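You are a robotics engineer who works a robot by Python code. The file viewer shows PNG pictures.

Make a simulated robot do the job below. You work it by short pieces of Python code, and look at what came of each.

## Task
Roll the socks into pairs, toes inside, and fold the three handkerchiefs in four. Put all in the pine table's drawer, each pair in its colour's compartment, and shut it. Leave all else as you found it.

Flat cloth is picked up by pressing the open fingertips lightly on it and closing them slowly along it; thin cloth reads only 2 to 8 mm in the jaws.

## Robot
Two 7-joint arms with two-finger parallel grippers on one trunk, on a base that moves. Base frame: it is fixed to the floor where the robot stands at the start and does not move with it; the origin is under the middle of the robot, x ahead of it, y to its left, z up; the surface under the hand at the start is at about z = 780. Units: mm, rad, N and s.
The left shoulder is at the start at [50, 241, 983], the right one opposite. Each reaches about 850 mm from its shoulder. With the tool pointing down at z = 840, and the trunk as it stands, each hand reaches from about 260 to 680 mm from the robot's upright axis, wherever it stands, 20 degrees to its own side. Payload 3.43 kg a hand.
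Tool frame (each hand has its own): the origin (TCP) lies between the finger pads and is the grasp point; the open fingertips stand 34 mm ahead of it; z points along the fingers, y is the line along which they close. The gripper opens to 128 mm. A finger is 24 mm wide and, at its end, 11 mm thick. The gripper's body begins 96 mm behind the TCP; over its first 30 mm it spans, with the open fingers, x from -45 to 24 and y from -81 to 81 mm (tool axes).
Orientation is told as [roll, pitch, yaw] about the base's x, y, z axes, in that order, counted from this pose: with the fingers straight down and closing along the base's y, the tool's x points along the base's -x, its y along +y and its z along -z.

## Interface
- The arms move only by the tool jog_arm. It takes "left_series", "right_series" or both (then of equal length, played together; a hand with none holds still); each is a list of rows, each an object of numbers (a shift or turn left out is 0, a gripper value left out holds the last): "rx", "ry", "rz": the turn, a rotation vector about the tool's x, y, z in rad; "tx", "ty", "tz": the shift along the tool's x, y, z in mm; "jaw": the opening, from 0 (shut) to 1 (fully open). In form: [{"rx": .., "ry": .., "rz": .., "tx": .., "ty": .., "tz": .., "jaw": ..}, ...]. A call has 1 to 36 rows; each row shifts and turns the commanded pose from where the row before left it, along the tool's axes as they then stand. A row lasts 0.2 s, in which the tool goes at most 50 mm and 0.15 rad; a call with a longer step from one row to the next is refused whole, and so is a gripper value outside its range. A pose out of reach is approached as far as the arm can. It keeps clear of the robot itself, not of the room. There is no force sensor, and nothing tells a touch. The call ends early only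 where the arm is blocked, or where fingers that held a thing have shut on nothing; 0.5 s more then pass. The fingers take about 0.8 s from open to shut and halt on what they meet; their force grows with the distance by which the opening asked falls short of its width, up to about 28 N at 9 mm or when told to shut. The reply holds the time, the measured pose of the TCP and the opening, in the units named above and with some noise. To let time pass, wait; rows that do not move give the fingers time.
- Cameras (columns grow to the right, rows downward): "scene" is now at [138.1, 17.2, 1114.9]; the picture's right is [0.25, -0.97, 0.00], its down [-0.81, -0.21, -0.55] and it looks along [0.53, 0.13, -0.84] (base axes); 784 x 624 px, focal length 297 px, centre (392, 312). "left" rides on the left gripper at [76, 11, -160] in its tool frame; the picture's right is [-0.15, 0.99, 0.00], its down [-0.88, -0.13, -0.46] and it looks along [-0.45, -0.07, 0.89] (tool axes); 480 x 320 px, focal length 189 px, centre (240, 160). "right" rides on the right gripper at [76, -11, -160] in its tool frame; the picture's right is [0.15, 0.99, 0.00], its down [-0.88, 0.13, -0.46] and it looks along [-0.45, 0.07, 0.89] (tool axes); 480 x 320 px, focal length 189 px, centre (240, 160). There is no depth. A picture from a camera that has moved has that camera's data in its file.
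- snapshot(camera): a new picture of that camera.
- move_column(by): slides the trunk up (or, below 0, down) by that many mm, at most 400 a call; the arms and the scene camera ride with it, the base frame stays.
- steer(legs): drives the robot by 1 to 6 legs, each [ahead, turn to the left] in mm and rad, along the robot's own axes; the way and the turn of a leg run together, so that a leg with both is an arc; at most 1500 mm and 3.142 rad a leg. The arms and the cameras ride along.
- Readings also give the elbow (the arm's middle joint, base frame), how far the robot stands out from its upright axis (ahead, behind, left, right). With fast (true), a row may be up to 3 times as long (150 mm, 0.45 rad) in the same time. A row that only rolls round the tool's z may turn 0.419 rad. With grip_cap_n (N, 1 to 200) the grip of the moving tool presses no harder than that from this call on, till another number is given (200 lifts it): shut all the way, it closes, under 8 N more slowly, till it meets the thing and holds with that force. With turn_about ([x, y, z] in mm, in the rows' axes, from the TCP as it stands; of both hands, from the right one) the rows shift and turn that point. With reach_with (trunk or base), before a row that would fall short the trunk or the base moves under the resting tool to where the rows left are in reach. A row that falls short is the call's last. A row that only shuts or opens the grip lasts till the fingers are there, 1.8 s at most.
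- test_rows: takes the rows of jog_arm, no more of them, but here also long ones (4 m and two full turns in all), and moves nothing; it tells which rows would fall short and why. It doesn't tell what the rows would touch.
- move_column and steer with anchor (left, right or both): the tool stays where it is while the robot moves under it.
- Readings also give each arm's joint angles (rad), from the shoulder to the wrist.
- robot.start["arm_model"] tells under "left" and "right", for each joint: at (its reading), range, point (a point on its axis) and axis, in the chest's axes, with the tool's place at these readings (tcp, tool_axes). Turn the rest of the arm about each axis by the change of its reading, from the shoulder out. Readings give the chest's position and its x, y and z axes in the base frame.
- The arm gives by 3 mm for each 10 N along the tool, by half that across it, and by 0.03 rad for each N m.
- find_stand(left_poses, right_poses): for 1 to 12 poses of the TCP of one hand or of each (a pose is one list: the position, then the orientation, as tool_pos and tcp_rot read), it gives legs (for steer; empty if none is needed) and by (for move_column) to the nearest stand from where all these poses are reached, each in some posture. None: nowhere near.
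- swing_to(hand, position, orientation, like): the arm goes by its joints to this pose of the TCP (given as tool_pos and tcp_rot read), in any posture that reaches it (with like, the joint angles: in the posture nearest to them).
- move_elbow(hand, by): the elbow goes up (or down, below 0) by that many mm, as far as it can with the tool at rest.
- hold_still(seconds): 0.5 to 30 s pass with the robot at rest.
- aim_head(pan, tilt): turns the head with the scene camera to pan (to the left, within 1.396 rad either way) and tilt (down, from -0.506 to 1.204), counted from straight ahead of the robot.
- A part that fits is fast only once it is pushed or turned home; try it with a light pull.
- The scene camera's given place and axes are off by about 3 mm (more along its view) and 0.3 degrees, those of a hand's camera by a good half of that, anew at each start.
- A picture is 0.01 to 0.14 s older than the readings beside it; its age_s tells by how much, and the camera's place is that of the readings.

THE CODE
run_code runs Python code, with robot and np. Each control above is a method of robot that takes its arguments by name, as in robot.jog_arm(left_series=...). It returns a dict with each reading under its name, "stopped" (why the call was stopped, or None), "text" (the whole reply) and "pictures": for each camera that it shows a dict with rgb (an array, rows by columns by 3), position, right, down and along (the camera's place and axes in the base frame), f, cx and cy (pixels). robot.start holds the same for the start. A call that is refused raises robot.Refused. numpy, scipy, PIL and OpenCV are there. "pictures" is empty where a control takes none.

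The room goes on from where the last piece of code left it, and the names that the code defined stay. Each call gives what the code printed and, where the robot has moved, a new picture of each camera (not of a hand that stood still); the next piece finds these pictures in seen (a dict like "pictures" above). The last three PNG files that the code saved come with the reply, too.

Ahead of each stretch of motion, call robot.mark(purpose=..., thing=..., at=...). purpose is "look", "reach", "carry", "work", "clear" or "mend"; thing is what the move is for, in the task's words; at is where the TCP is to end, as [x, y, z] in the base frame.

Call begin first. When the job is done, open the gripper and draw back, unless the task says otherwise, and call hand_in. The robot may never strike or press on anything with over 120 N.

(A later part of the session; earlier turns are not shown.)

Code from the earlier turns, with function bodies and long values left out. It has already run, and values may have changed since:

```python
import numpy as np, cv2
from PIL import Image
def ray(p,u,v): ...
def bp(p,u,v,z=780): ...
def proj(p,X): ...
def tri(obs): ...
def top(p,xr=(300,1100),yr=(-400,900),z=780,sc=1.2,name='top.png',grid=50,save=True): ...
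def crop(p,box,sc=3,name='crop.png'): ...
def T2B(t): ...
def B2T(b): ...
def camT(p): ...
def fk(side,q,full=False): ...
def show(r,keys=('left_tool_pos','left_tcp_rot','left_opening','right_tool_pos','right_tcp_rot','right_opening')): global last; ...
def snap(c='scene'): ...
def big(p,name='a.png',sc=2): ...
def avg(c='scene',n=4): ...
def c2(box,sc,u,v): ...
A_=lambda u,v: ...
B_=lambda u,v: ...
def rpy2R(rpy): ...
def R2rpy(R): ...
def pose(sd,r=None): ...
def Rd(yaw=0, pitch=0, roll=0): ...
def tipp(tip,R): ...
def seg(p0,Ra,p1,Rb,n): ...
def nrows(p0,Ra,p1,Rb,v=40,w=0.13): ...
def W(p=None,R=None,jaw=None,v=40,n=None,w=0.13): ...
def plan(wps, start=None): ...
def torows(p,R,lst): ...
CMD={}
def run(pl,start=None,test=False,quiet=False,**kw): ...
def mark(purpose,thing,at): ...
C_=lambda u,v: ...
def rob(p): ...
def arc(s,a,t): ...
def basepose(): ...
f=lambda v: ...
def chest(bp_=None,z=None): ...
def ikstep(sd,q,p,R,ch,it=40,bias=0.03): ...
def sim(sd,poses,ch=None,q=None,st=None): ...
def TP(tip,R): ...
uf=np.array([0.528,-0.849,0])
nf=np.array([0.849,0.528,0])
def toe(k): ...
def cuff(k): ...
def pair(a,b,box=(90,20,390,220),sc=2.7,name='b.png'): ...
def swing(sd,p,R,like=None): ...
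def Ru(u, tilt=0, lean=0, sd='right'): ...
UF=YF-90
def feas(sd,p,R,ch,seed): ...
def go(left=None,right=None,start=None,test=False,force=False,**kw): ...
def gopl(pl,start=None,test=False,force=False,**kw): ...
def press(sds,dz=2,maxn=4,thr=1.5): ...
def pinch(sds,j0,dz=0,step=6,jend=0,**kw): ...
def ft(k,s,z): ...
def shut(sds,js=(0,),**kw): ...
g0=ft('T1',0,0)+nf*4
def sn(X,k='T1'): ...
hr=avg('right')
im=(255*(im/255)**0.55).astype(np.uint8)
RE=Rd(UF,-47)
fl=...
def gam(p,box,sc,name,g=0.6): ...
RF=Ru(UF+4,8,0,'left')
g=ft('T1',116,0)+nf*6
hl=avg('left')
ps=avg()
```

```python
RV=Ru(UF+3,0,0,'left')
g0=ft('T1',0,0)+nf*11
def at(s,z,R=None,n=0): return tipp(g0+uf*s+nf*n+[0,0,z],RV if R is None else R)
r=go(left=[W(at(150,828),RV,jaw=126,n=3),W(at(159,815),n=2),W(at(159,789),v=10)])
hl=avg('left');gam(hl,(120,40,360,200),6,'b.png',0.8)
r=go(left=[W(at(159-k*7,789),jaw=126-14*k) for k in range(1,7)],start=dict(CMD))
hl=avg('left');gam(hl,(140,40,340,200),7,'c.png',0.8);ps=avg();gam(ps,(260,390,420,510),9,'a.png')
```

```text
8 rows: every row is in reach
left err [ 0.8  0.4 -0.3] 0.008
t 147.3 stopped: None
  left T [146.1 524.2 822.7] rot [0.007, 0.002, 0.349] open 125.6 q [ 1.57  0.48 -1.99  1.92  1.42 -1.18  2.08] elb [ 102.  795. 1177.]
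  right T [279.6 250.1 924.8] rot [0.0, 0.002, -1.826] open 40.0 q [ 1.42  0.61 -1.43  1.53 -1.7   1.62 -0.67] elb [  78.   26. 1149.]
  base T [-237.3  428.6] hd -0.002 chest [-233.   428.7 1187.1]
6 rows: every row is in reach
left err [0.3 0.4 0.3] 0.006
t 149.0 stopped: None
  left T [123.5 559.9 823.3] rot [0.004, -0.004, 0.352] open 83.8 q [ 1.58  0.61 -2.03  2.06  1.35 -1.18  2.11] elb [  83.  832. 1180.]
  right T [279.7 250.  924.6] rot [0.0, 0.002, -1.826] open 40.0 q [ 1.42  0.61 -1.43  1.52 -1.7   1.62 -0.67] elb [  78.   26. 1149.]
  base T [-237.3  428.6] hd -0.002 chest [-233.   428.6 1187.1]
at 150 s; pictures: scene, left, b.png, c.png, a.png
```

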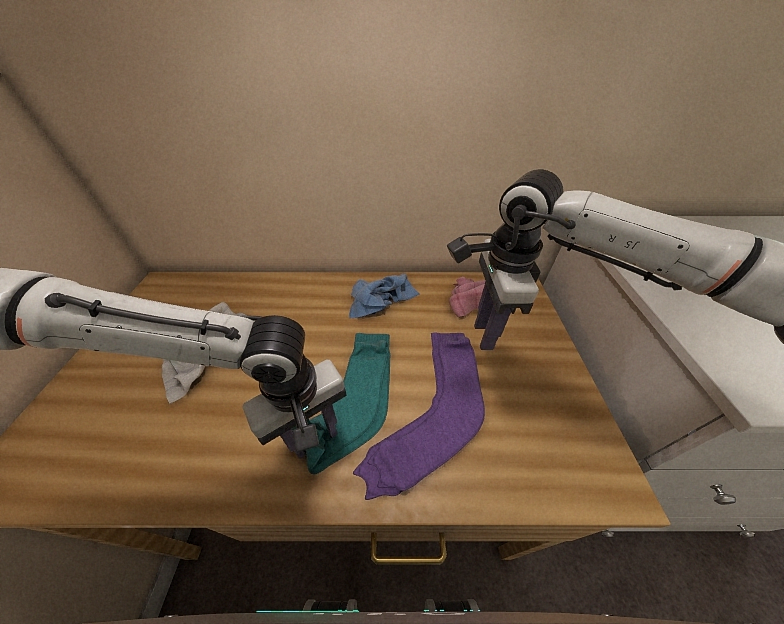

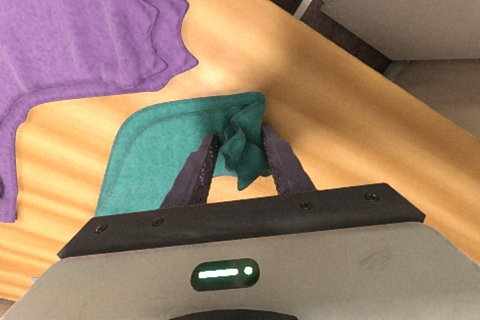

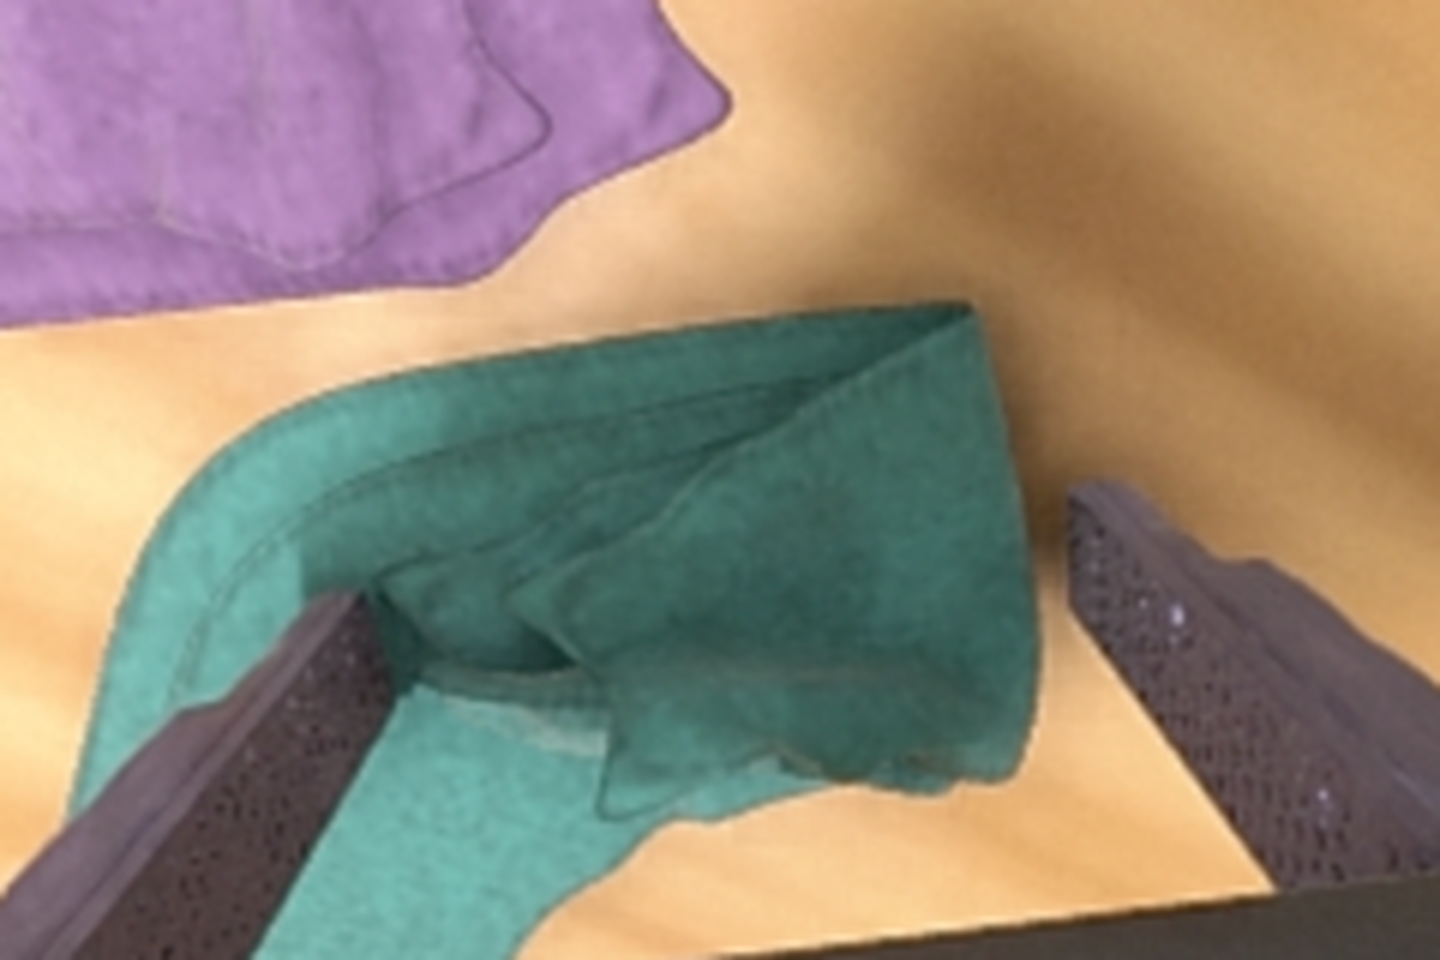

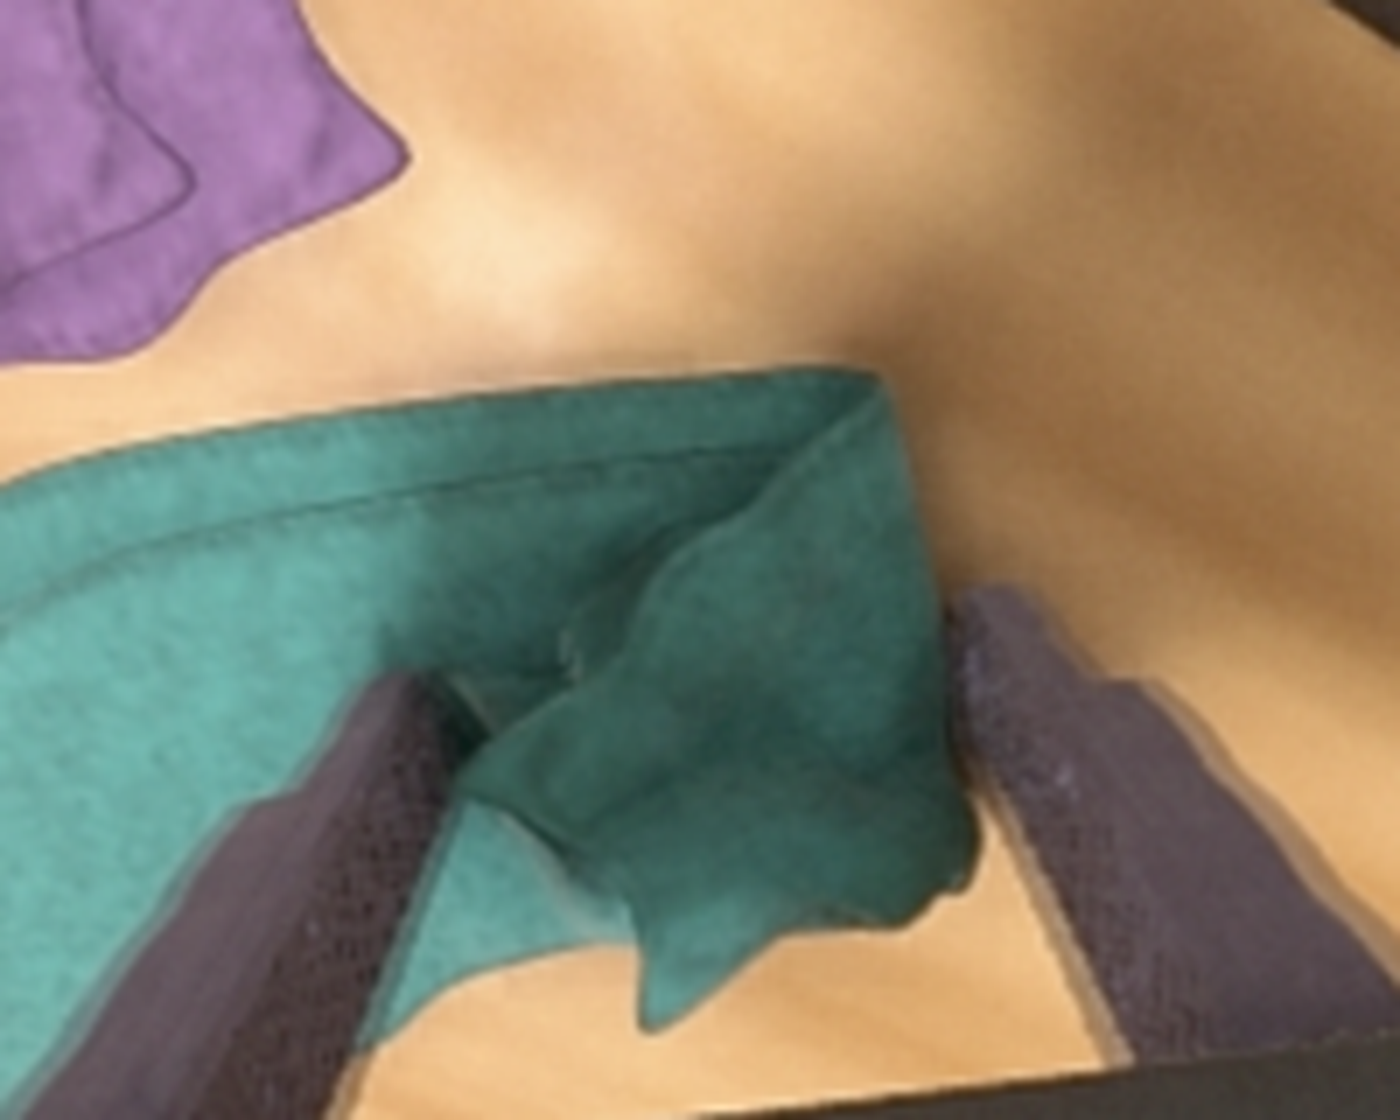

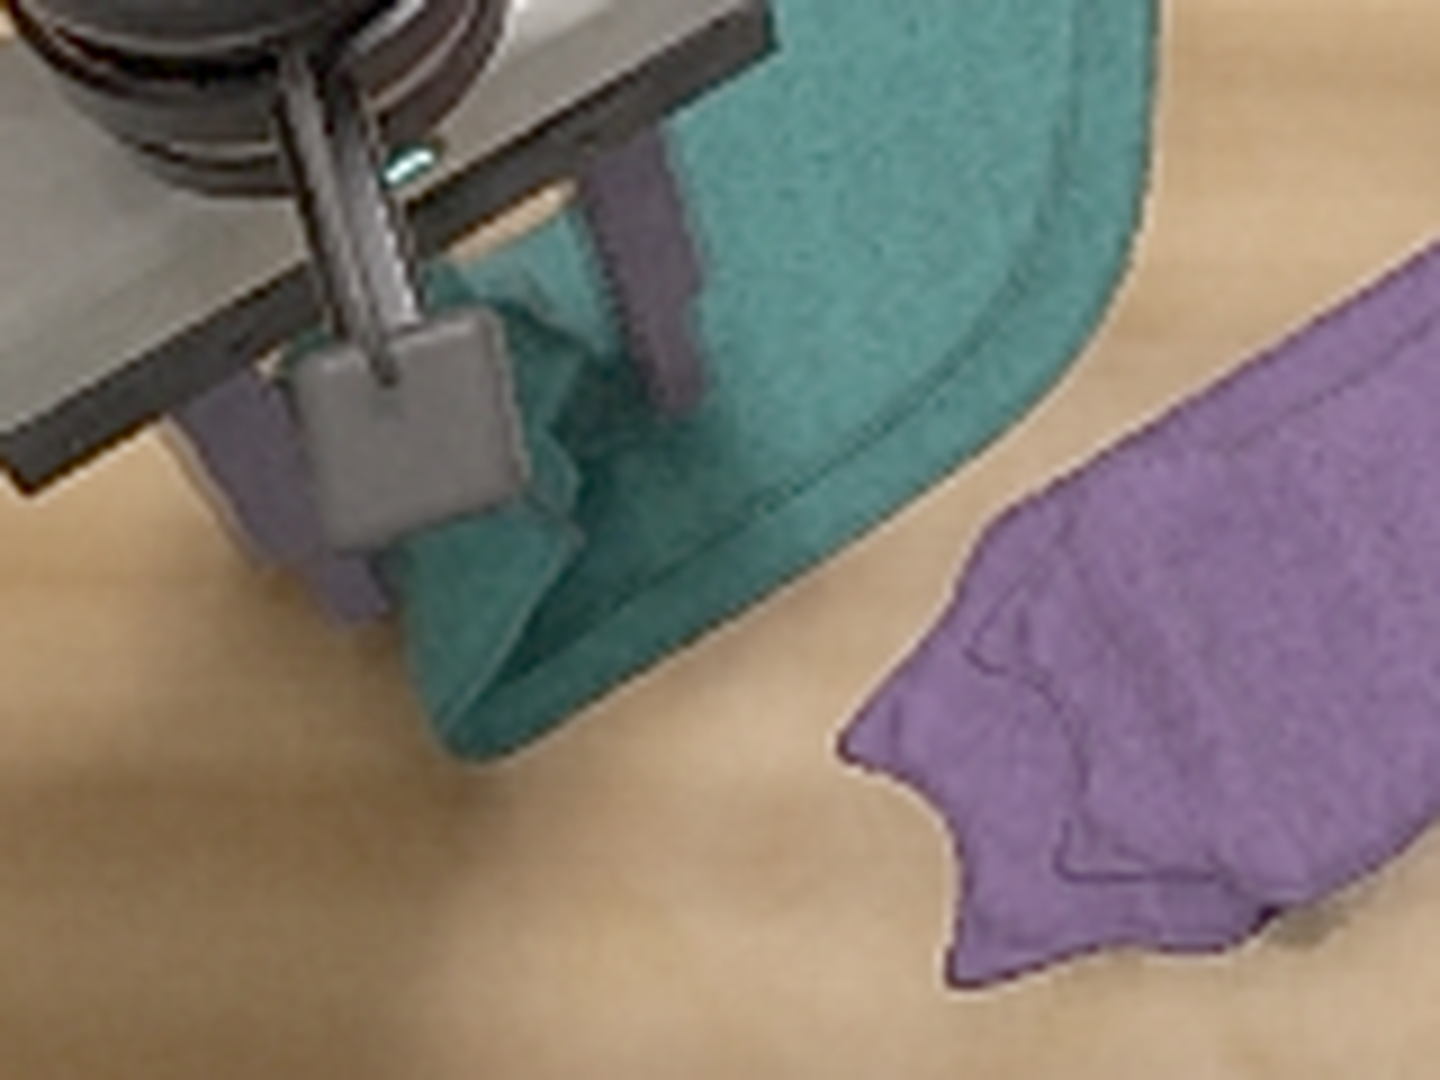

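```python
hl=avg('left');gam(hl,(140,40,340,220),7,'c.png',0.8);ps=avg();gam(ps,(260,390,420,510),9,'a.png')
r=robot.snapshot(camera='left');print(r['left_opening'],r['time_s'])
```

```text
Traceback (most recent call last):
  File "code52", line 3, in <module>
    r=robot.snapshot(camera='left');print(r['left_opening'],r['time_s'])
                                          ~^^^^^^^^^^^^^^^^
KeyError: 'left_opening'
at 151 s; pictures: c.png, a.png
```

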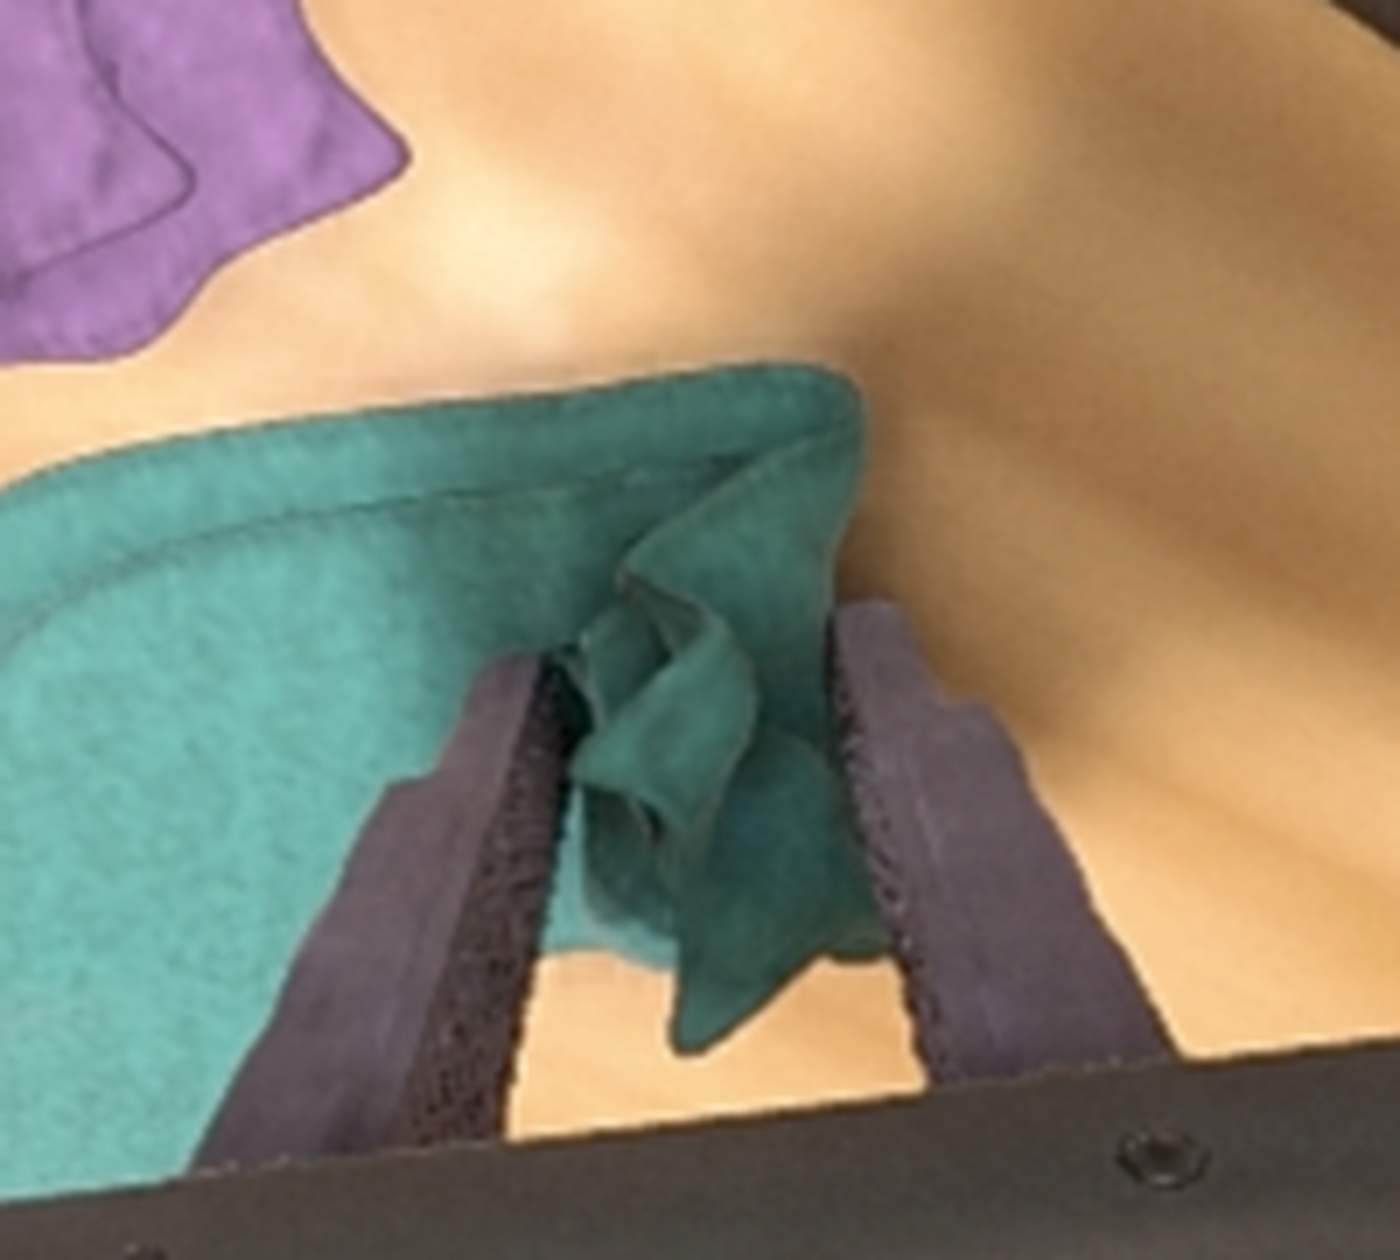

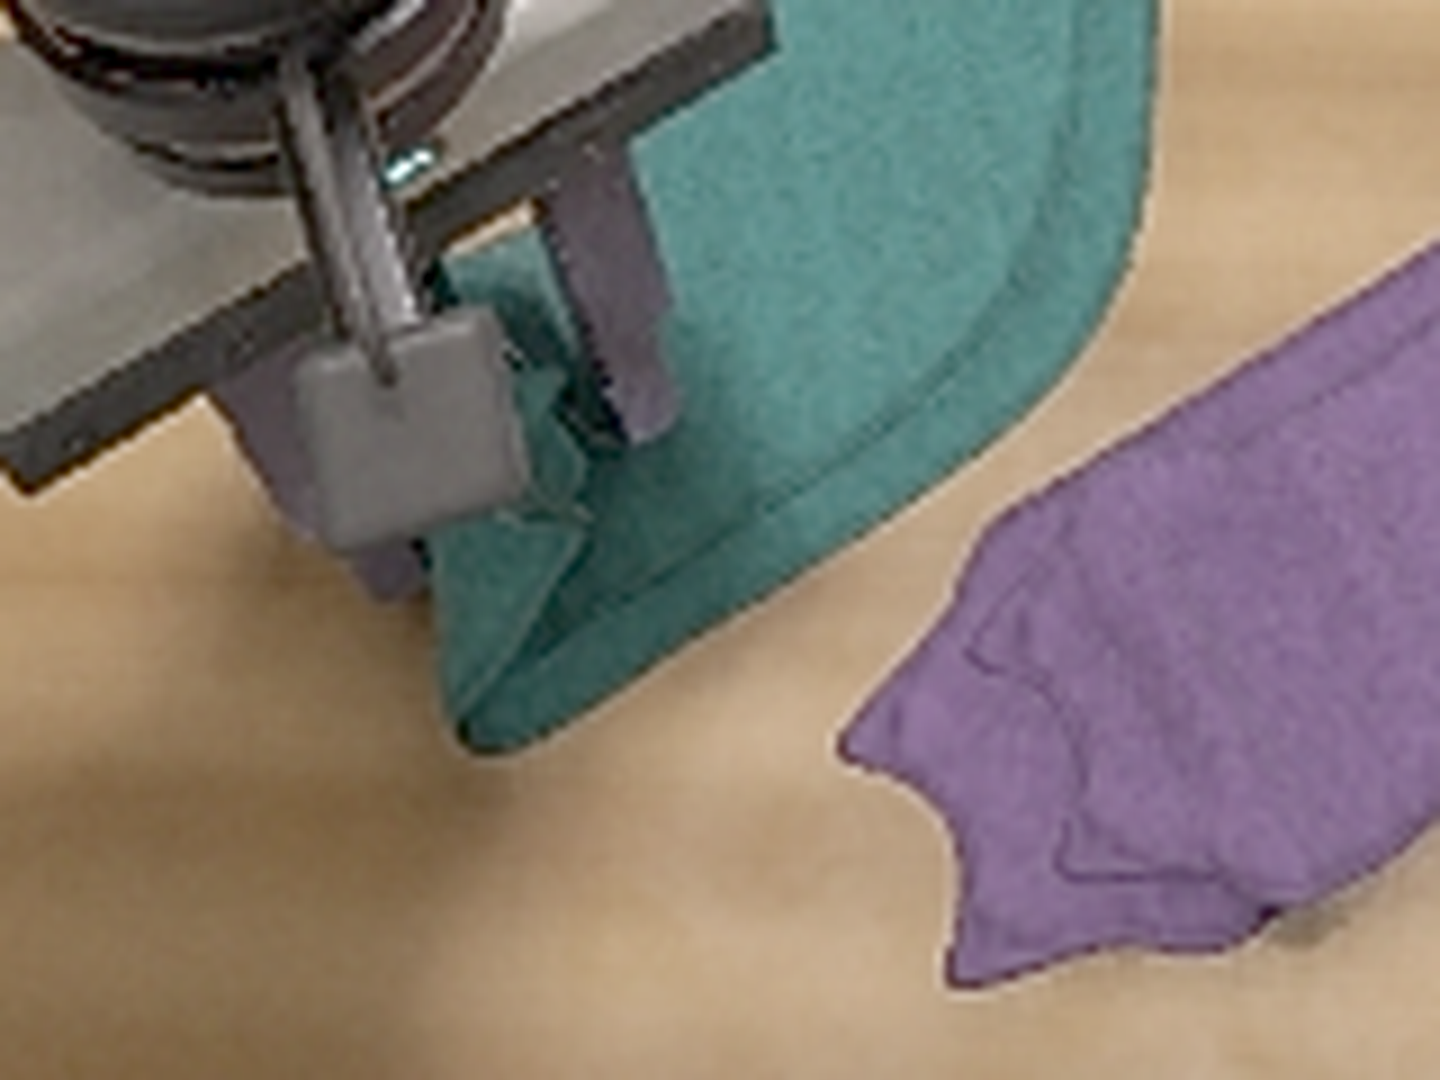

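```python
r=shut(['left'],(0,),grip_cap_n=12)
hl=avg('left');gam(hl,(140,40,340,220),7,'b.png',0.8)
def Rl(t,u=UF+3): return Ru(u,t,0,'left')
r=go(left=[W(at(s,z,Rl(t)),Rl(t),w=0.14,v=12) for s,z,t in((120,797,-15),(128,802,-35),(136,800,-48))],start=dict(CMD))
hl=avg('left');gam(hl,(140,40,340,220),7,'c.png',0.8);ps=avg();gam(ps,(260,390,420,510),9,'a.png')
```

```text
left err [-0.   0.3  0.1] 0.005
t 152.9 stopped: None
  left T [123.1 559.8 823.1] rot [0.005, 0.0, 0.352] open 10.2 q [ 1.57  0.61 -2.02  2.06  1.35 -1.18  2.1 ] elb [  83.  832. 1179.]
  right T [279.7 250.  924.6] rot [0.0, 0.002, -1.826] open 40.0 q [ 1.42  0.61 -1.43  1.53 -1.7   1.62 -0.67] elb [  78.   26. 1149.]
  base T [-237.3  428.6] hd -0.002 chest [-233.   428.6 1187.1]
7 rows: every row is in reach
left err [ 0.4  0.6 -0.8] 0.006
t 155.5 stopped: None
  left T [148.  523.2 822. ] rot [0.843, 0.0, 0.356] open 9.4 q [ 1.38 -0.14 -2.09  0.95  1.83 -1.9   1.71] elb [ 115.  606. 1122.]
  right T [279.6 250.3 924.8] rot [0.0, 0.002, -1.826] open 40.0 q [ 1.41  0.61 -1.43  1.52 -1.7   1.61 -0.67] elb [  78.   26. 1150.]
  base T [-237.3  428.6] hd -0.002 chest [-233.1  428.8 1189.8]
at 155 s; pictures: scene, left, b.png, c.png, a.png
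```

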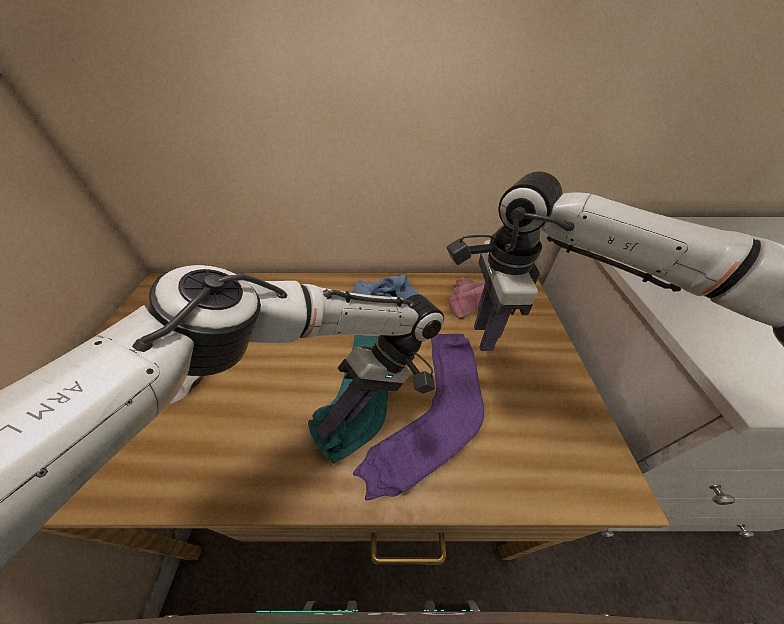

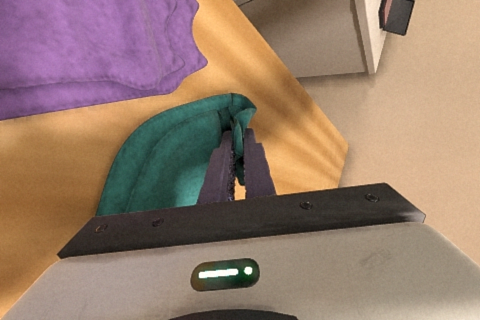

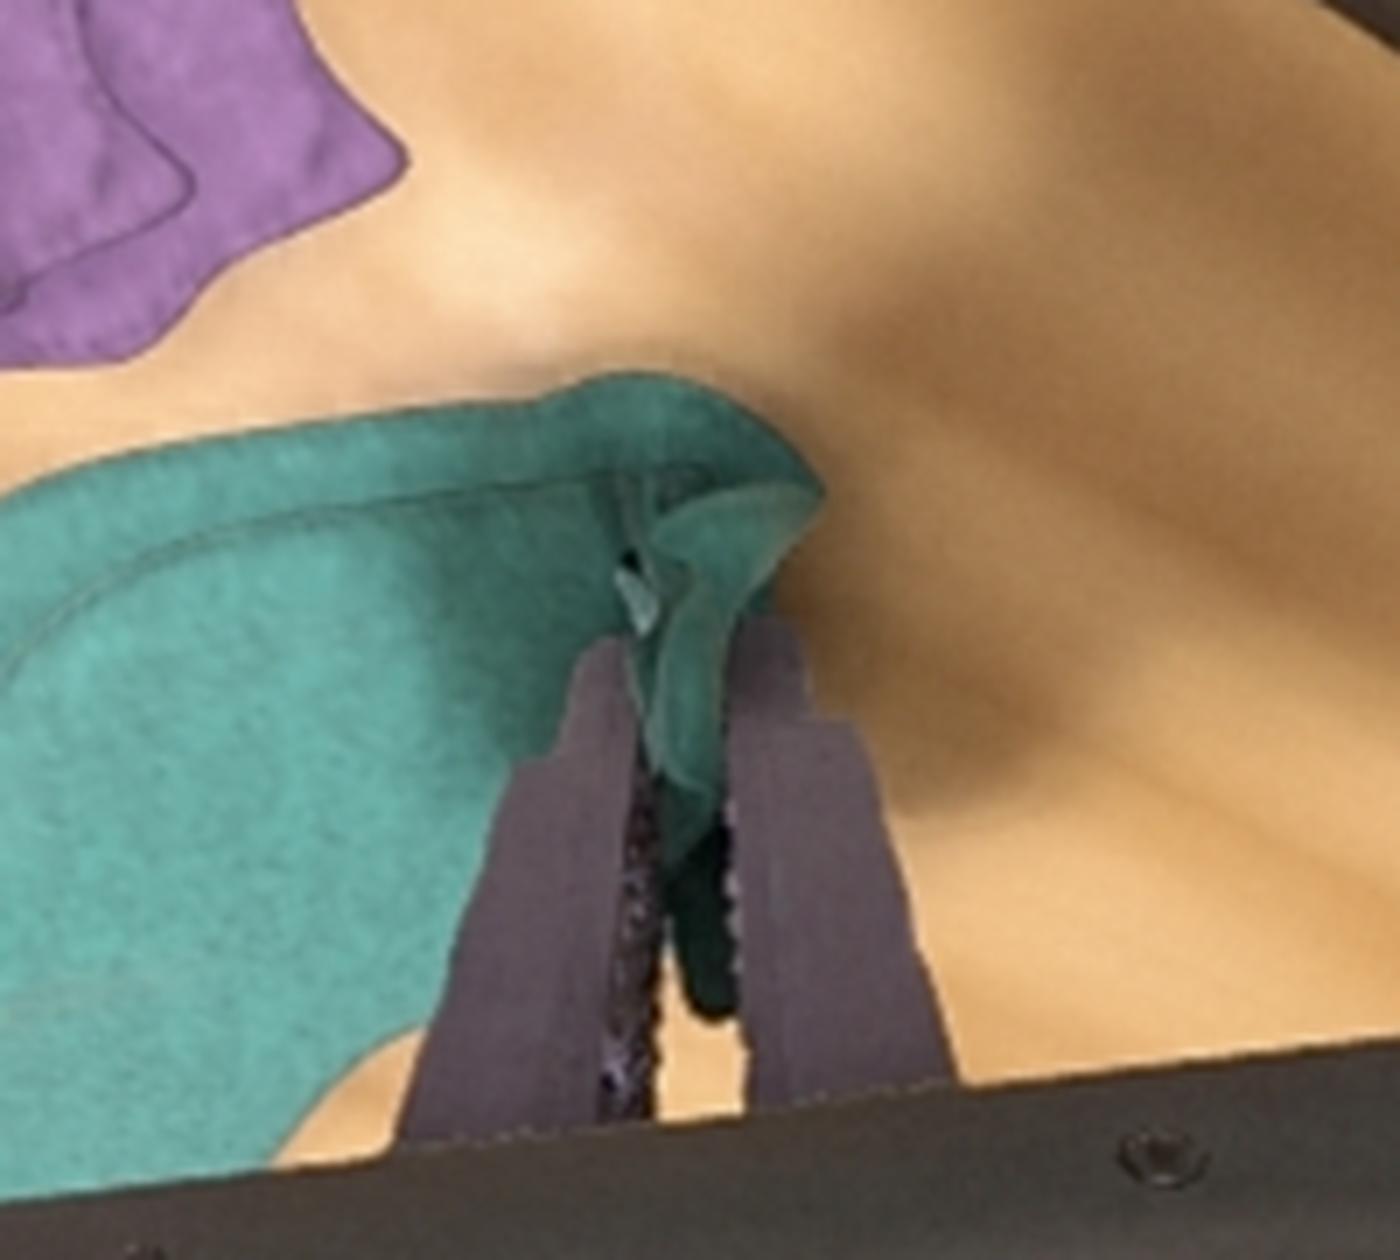

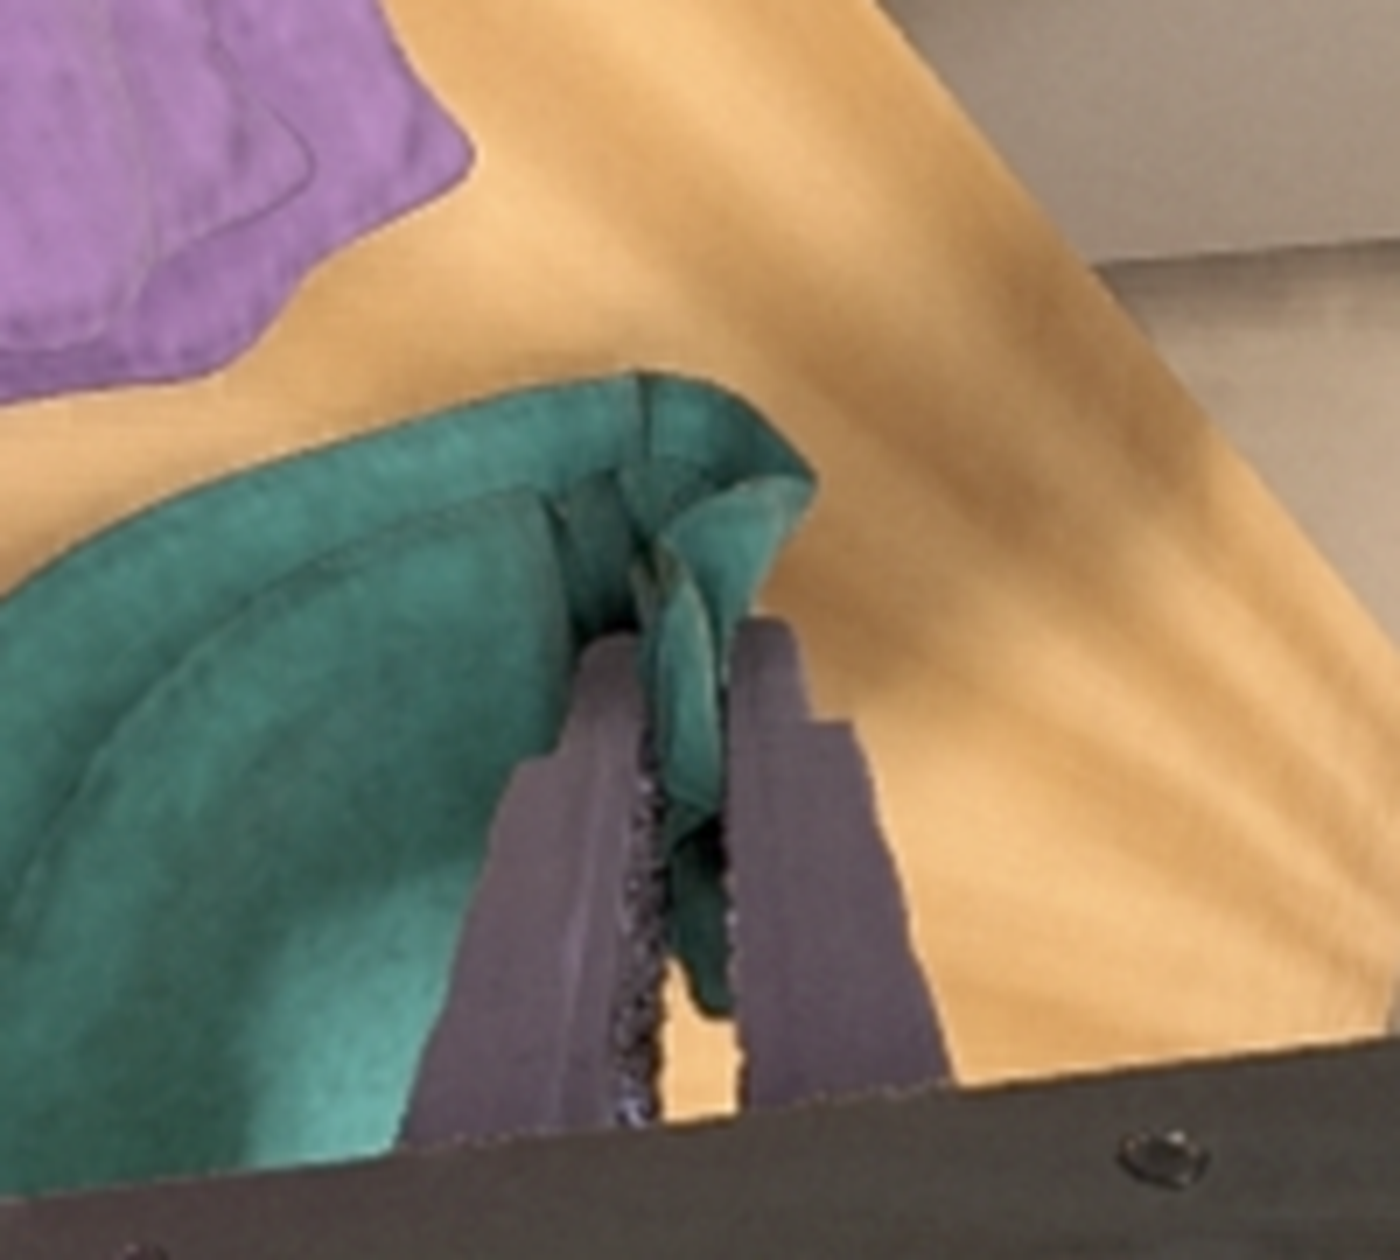

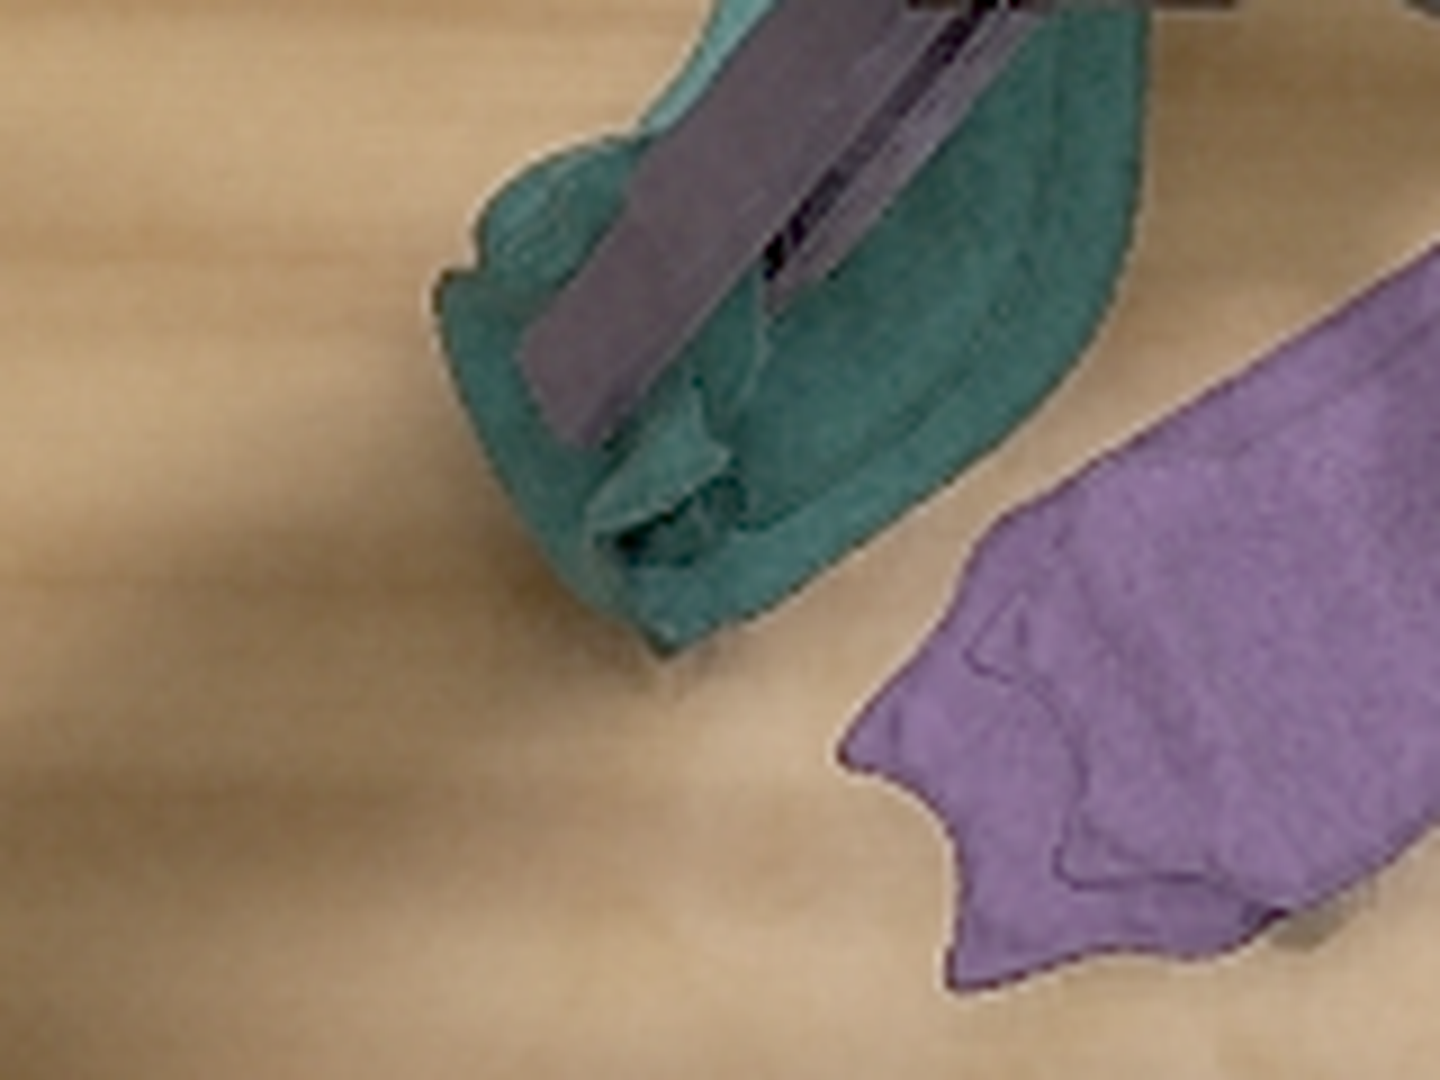

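```python
p,R=CMD['left'];up=R[:,1]*np.sign(R[2,1])
r=go(left=[W(p+up*1,jaw=26),W(p+up*7,n=2),W(p+up*7-R[:,2]*55,v=14),W(at(160,862,Rl(-25)),Rl(-25),jaw=60)],start=dict(CMD),grip_cap_n=200)
hl=avg('left');gam(hl,(140,40,340,220),7,'c.png',0.8);ps=avg();gam(ps,(260,390,420,510),9,'a.png')
```

```text
11 rows: every row is in reach
left err [ 0.6 -0.1 -0.5] 0.004
t 158.1 stopped: None
  left T [154.6 511.1 892.3] rot [0.438, 0.0, 0.349] open 60.4 q [ 1.64  0.16 -1.92  1.52  1.82 -1.64  1.92] elb [ 127.  700. 1204.]
  right T [279.7 249.8 924.5] rot [0.0, 0.004, -1.826] open 40.0 q [ 1.41  0.61 -1.43  1.52 -1.7   1.61 -0.67] elb [  78.   26. 1150.]
  base T [-237.3  428.6] hd -0.002 chest [-233.   428.4 1189.1]
at 158 s; pictures: scene, left, c.png, a.png
```

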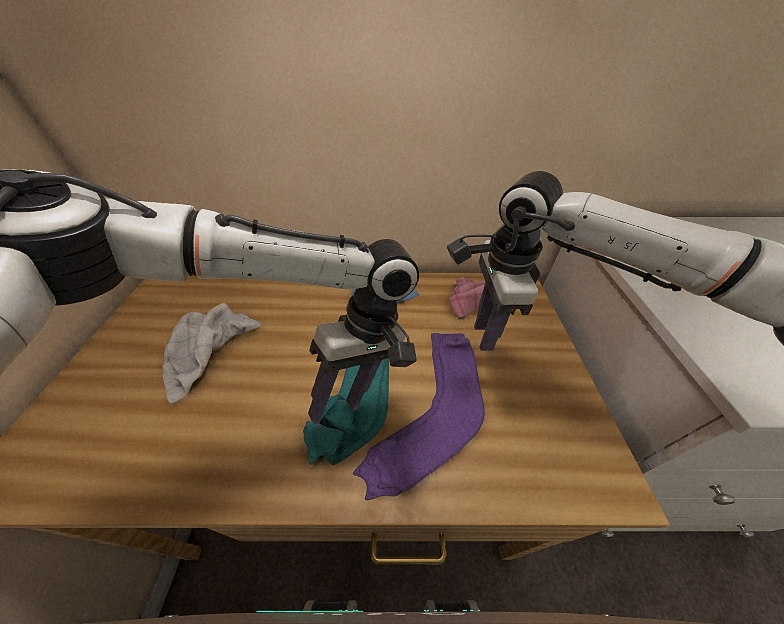

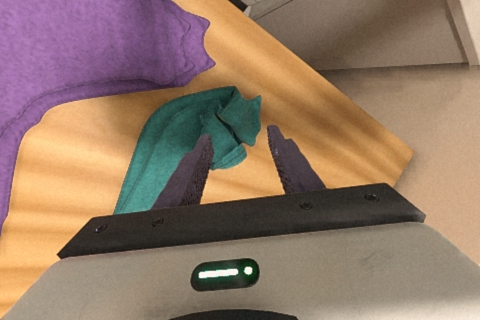

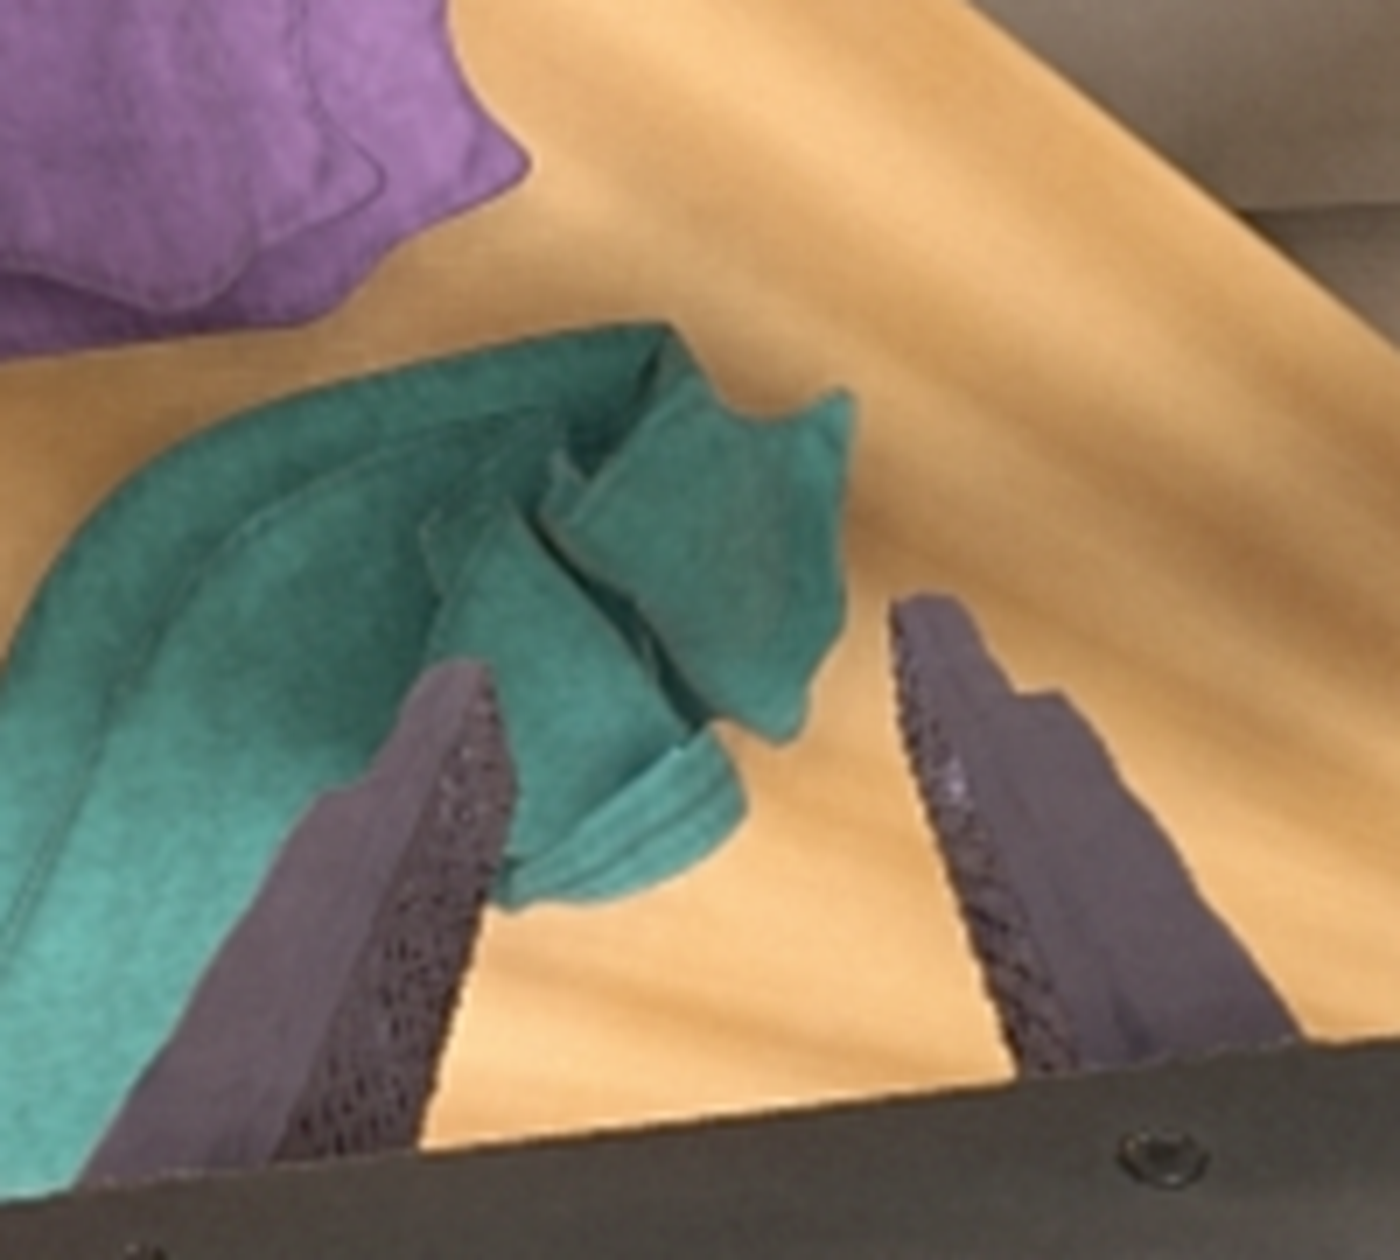

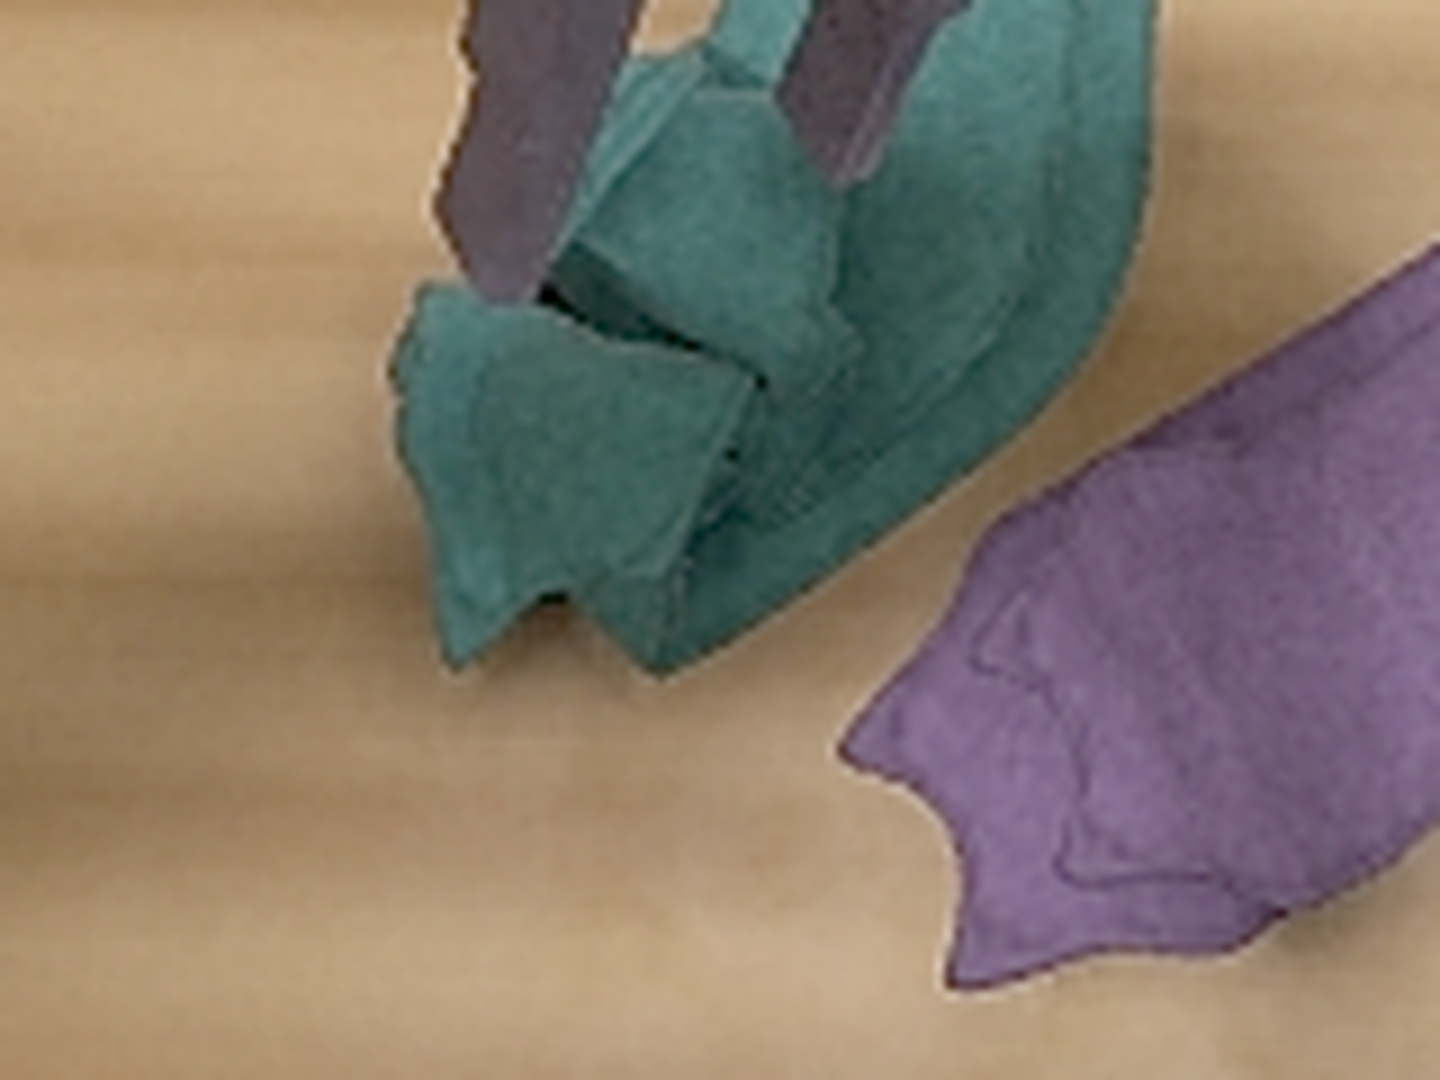

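```python
S_=lambda u,v:(ps,*c2((260,390),9,u,v));H_=lambda u,v:(hl,*c2((140,40),7,u,v))
for n,a,b in [('horn1',(455,670),(850,390)),('horn2',(420,285),(785,745)),('crease',(755,375),(540,515)),('fold',(660,678),(665,322)),('innertoe',(858,335),(420,525)),('inner2',(700,50),(505,910))]:
    X,e=tri([S_(*a),H_(*b)]);print(n,sn(X),e)
top(ps,xr=(30,400),yr=(380,680),z=790,sc=3.5,name='a.png')
```

```text
horn1 [ 91.4 -20.6 796.8] [array([0.7, 0.6]), array([0.6, 0.9])]
horn2 [112.4  53.  796.6] [array([0.7, 1. ]), array([0.6, 1.3])]
crease [163.4  -8.5 811. ] [array([1.9, 1.2]), array([2.1, 2.4])]
fold [123.8 -37.  781.5] [array([0.9, 0.6]), array([0.9, 1. ])]
innertoe [184.6 -10.6 808.6] [array([1.8, 1. ]), array([2.2, 2.1])]
inner2 [183.1  68.5 802.9] [array([0.3, 0.5]), array([0.3, 0.8])]
at 158 s; pictures: a.png
```

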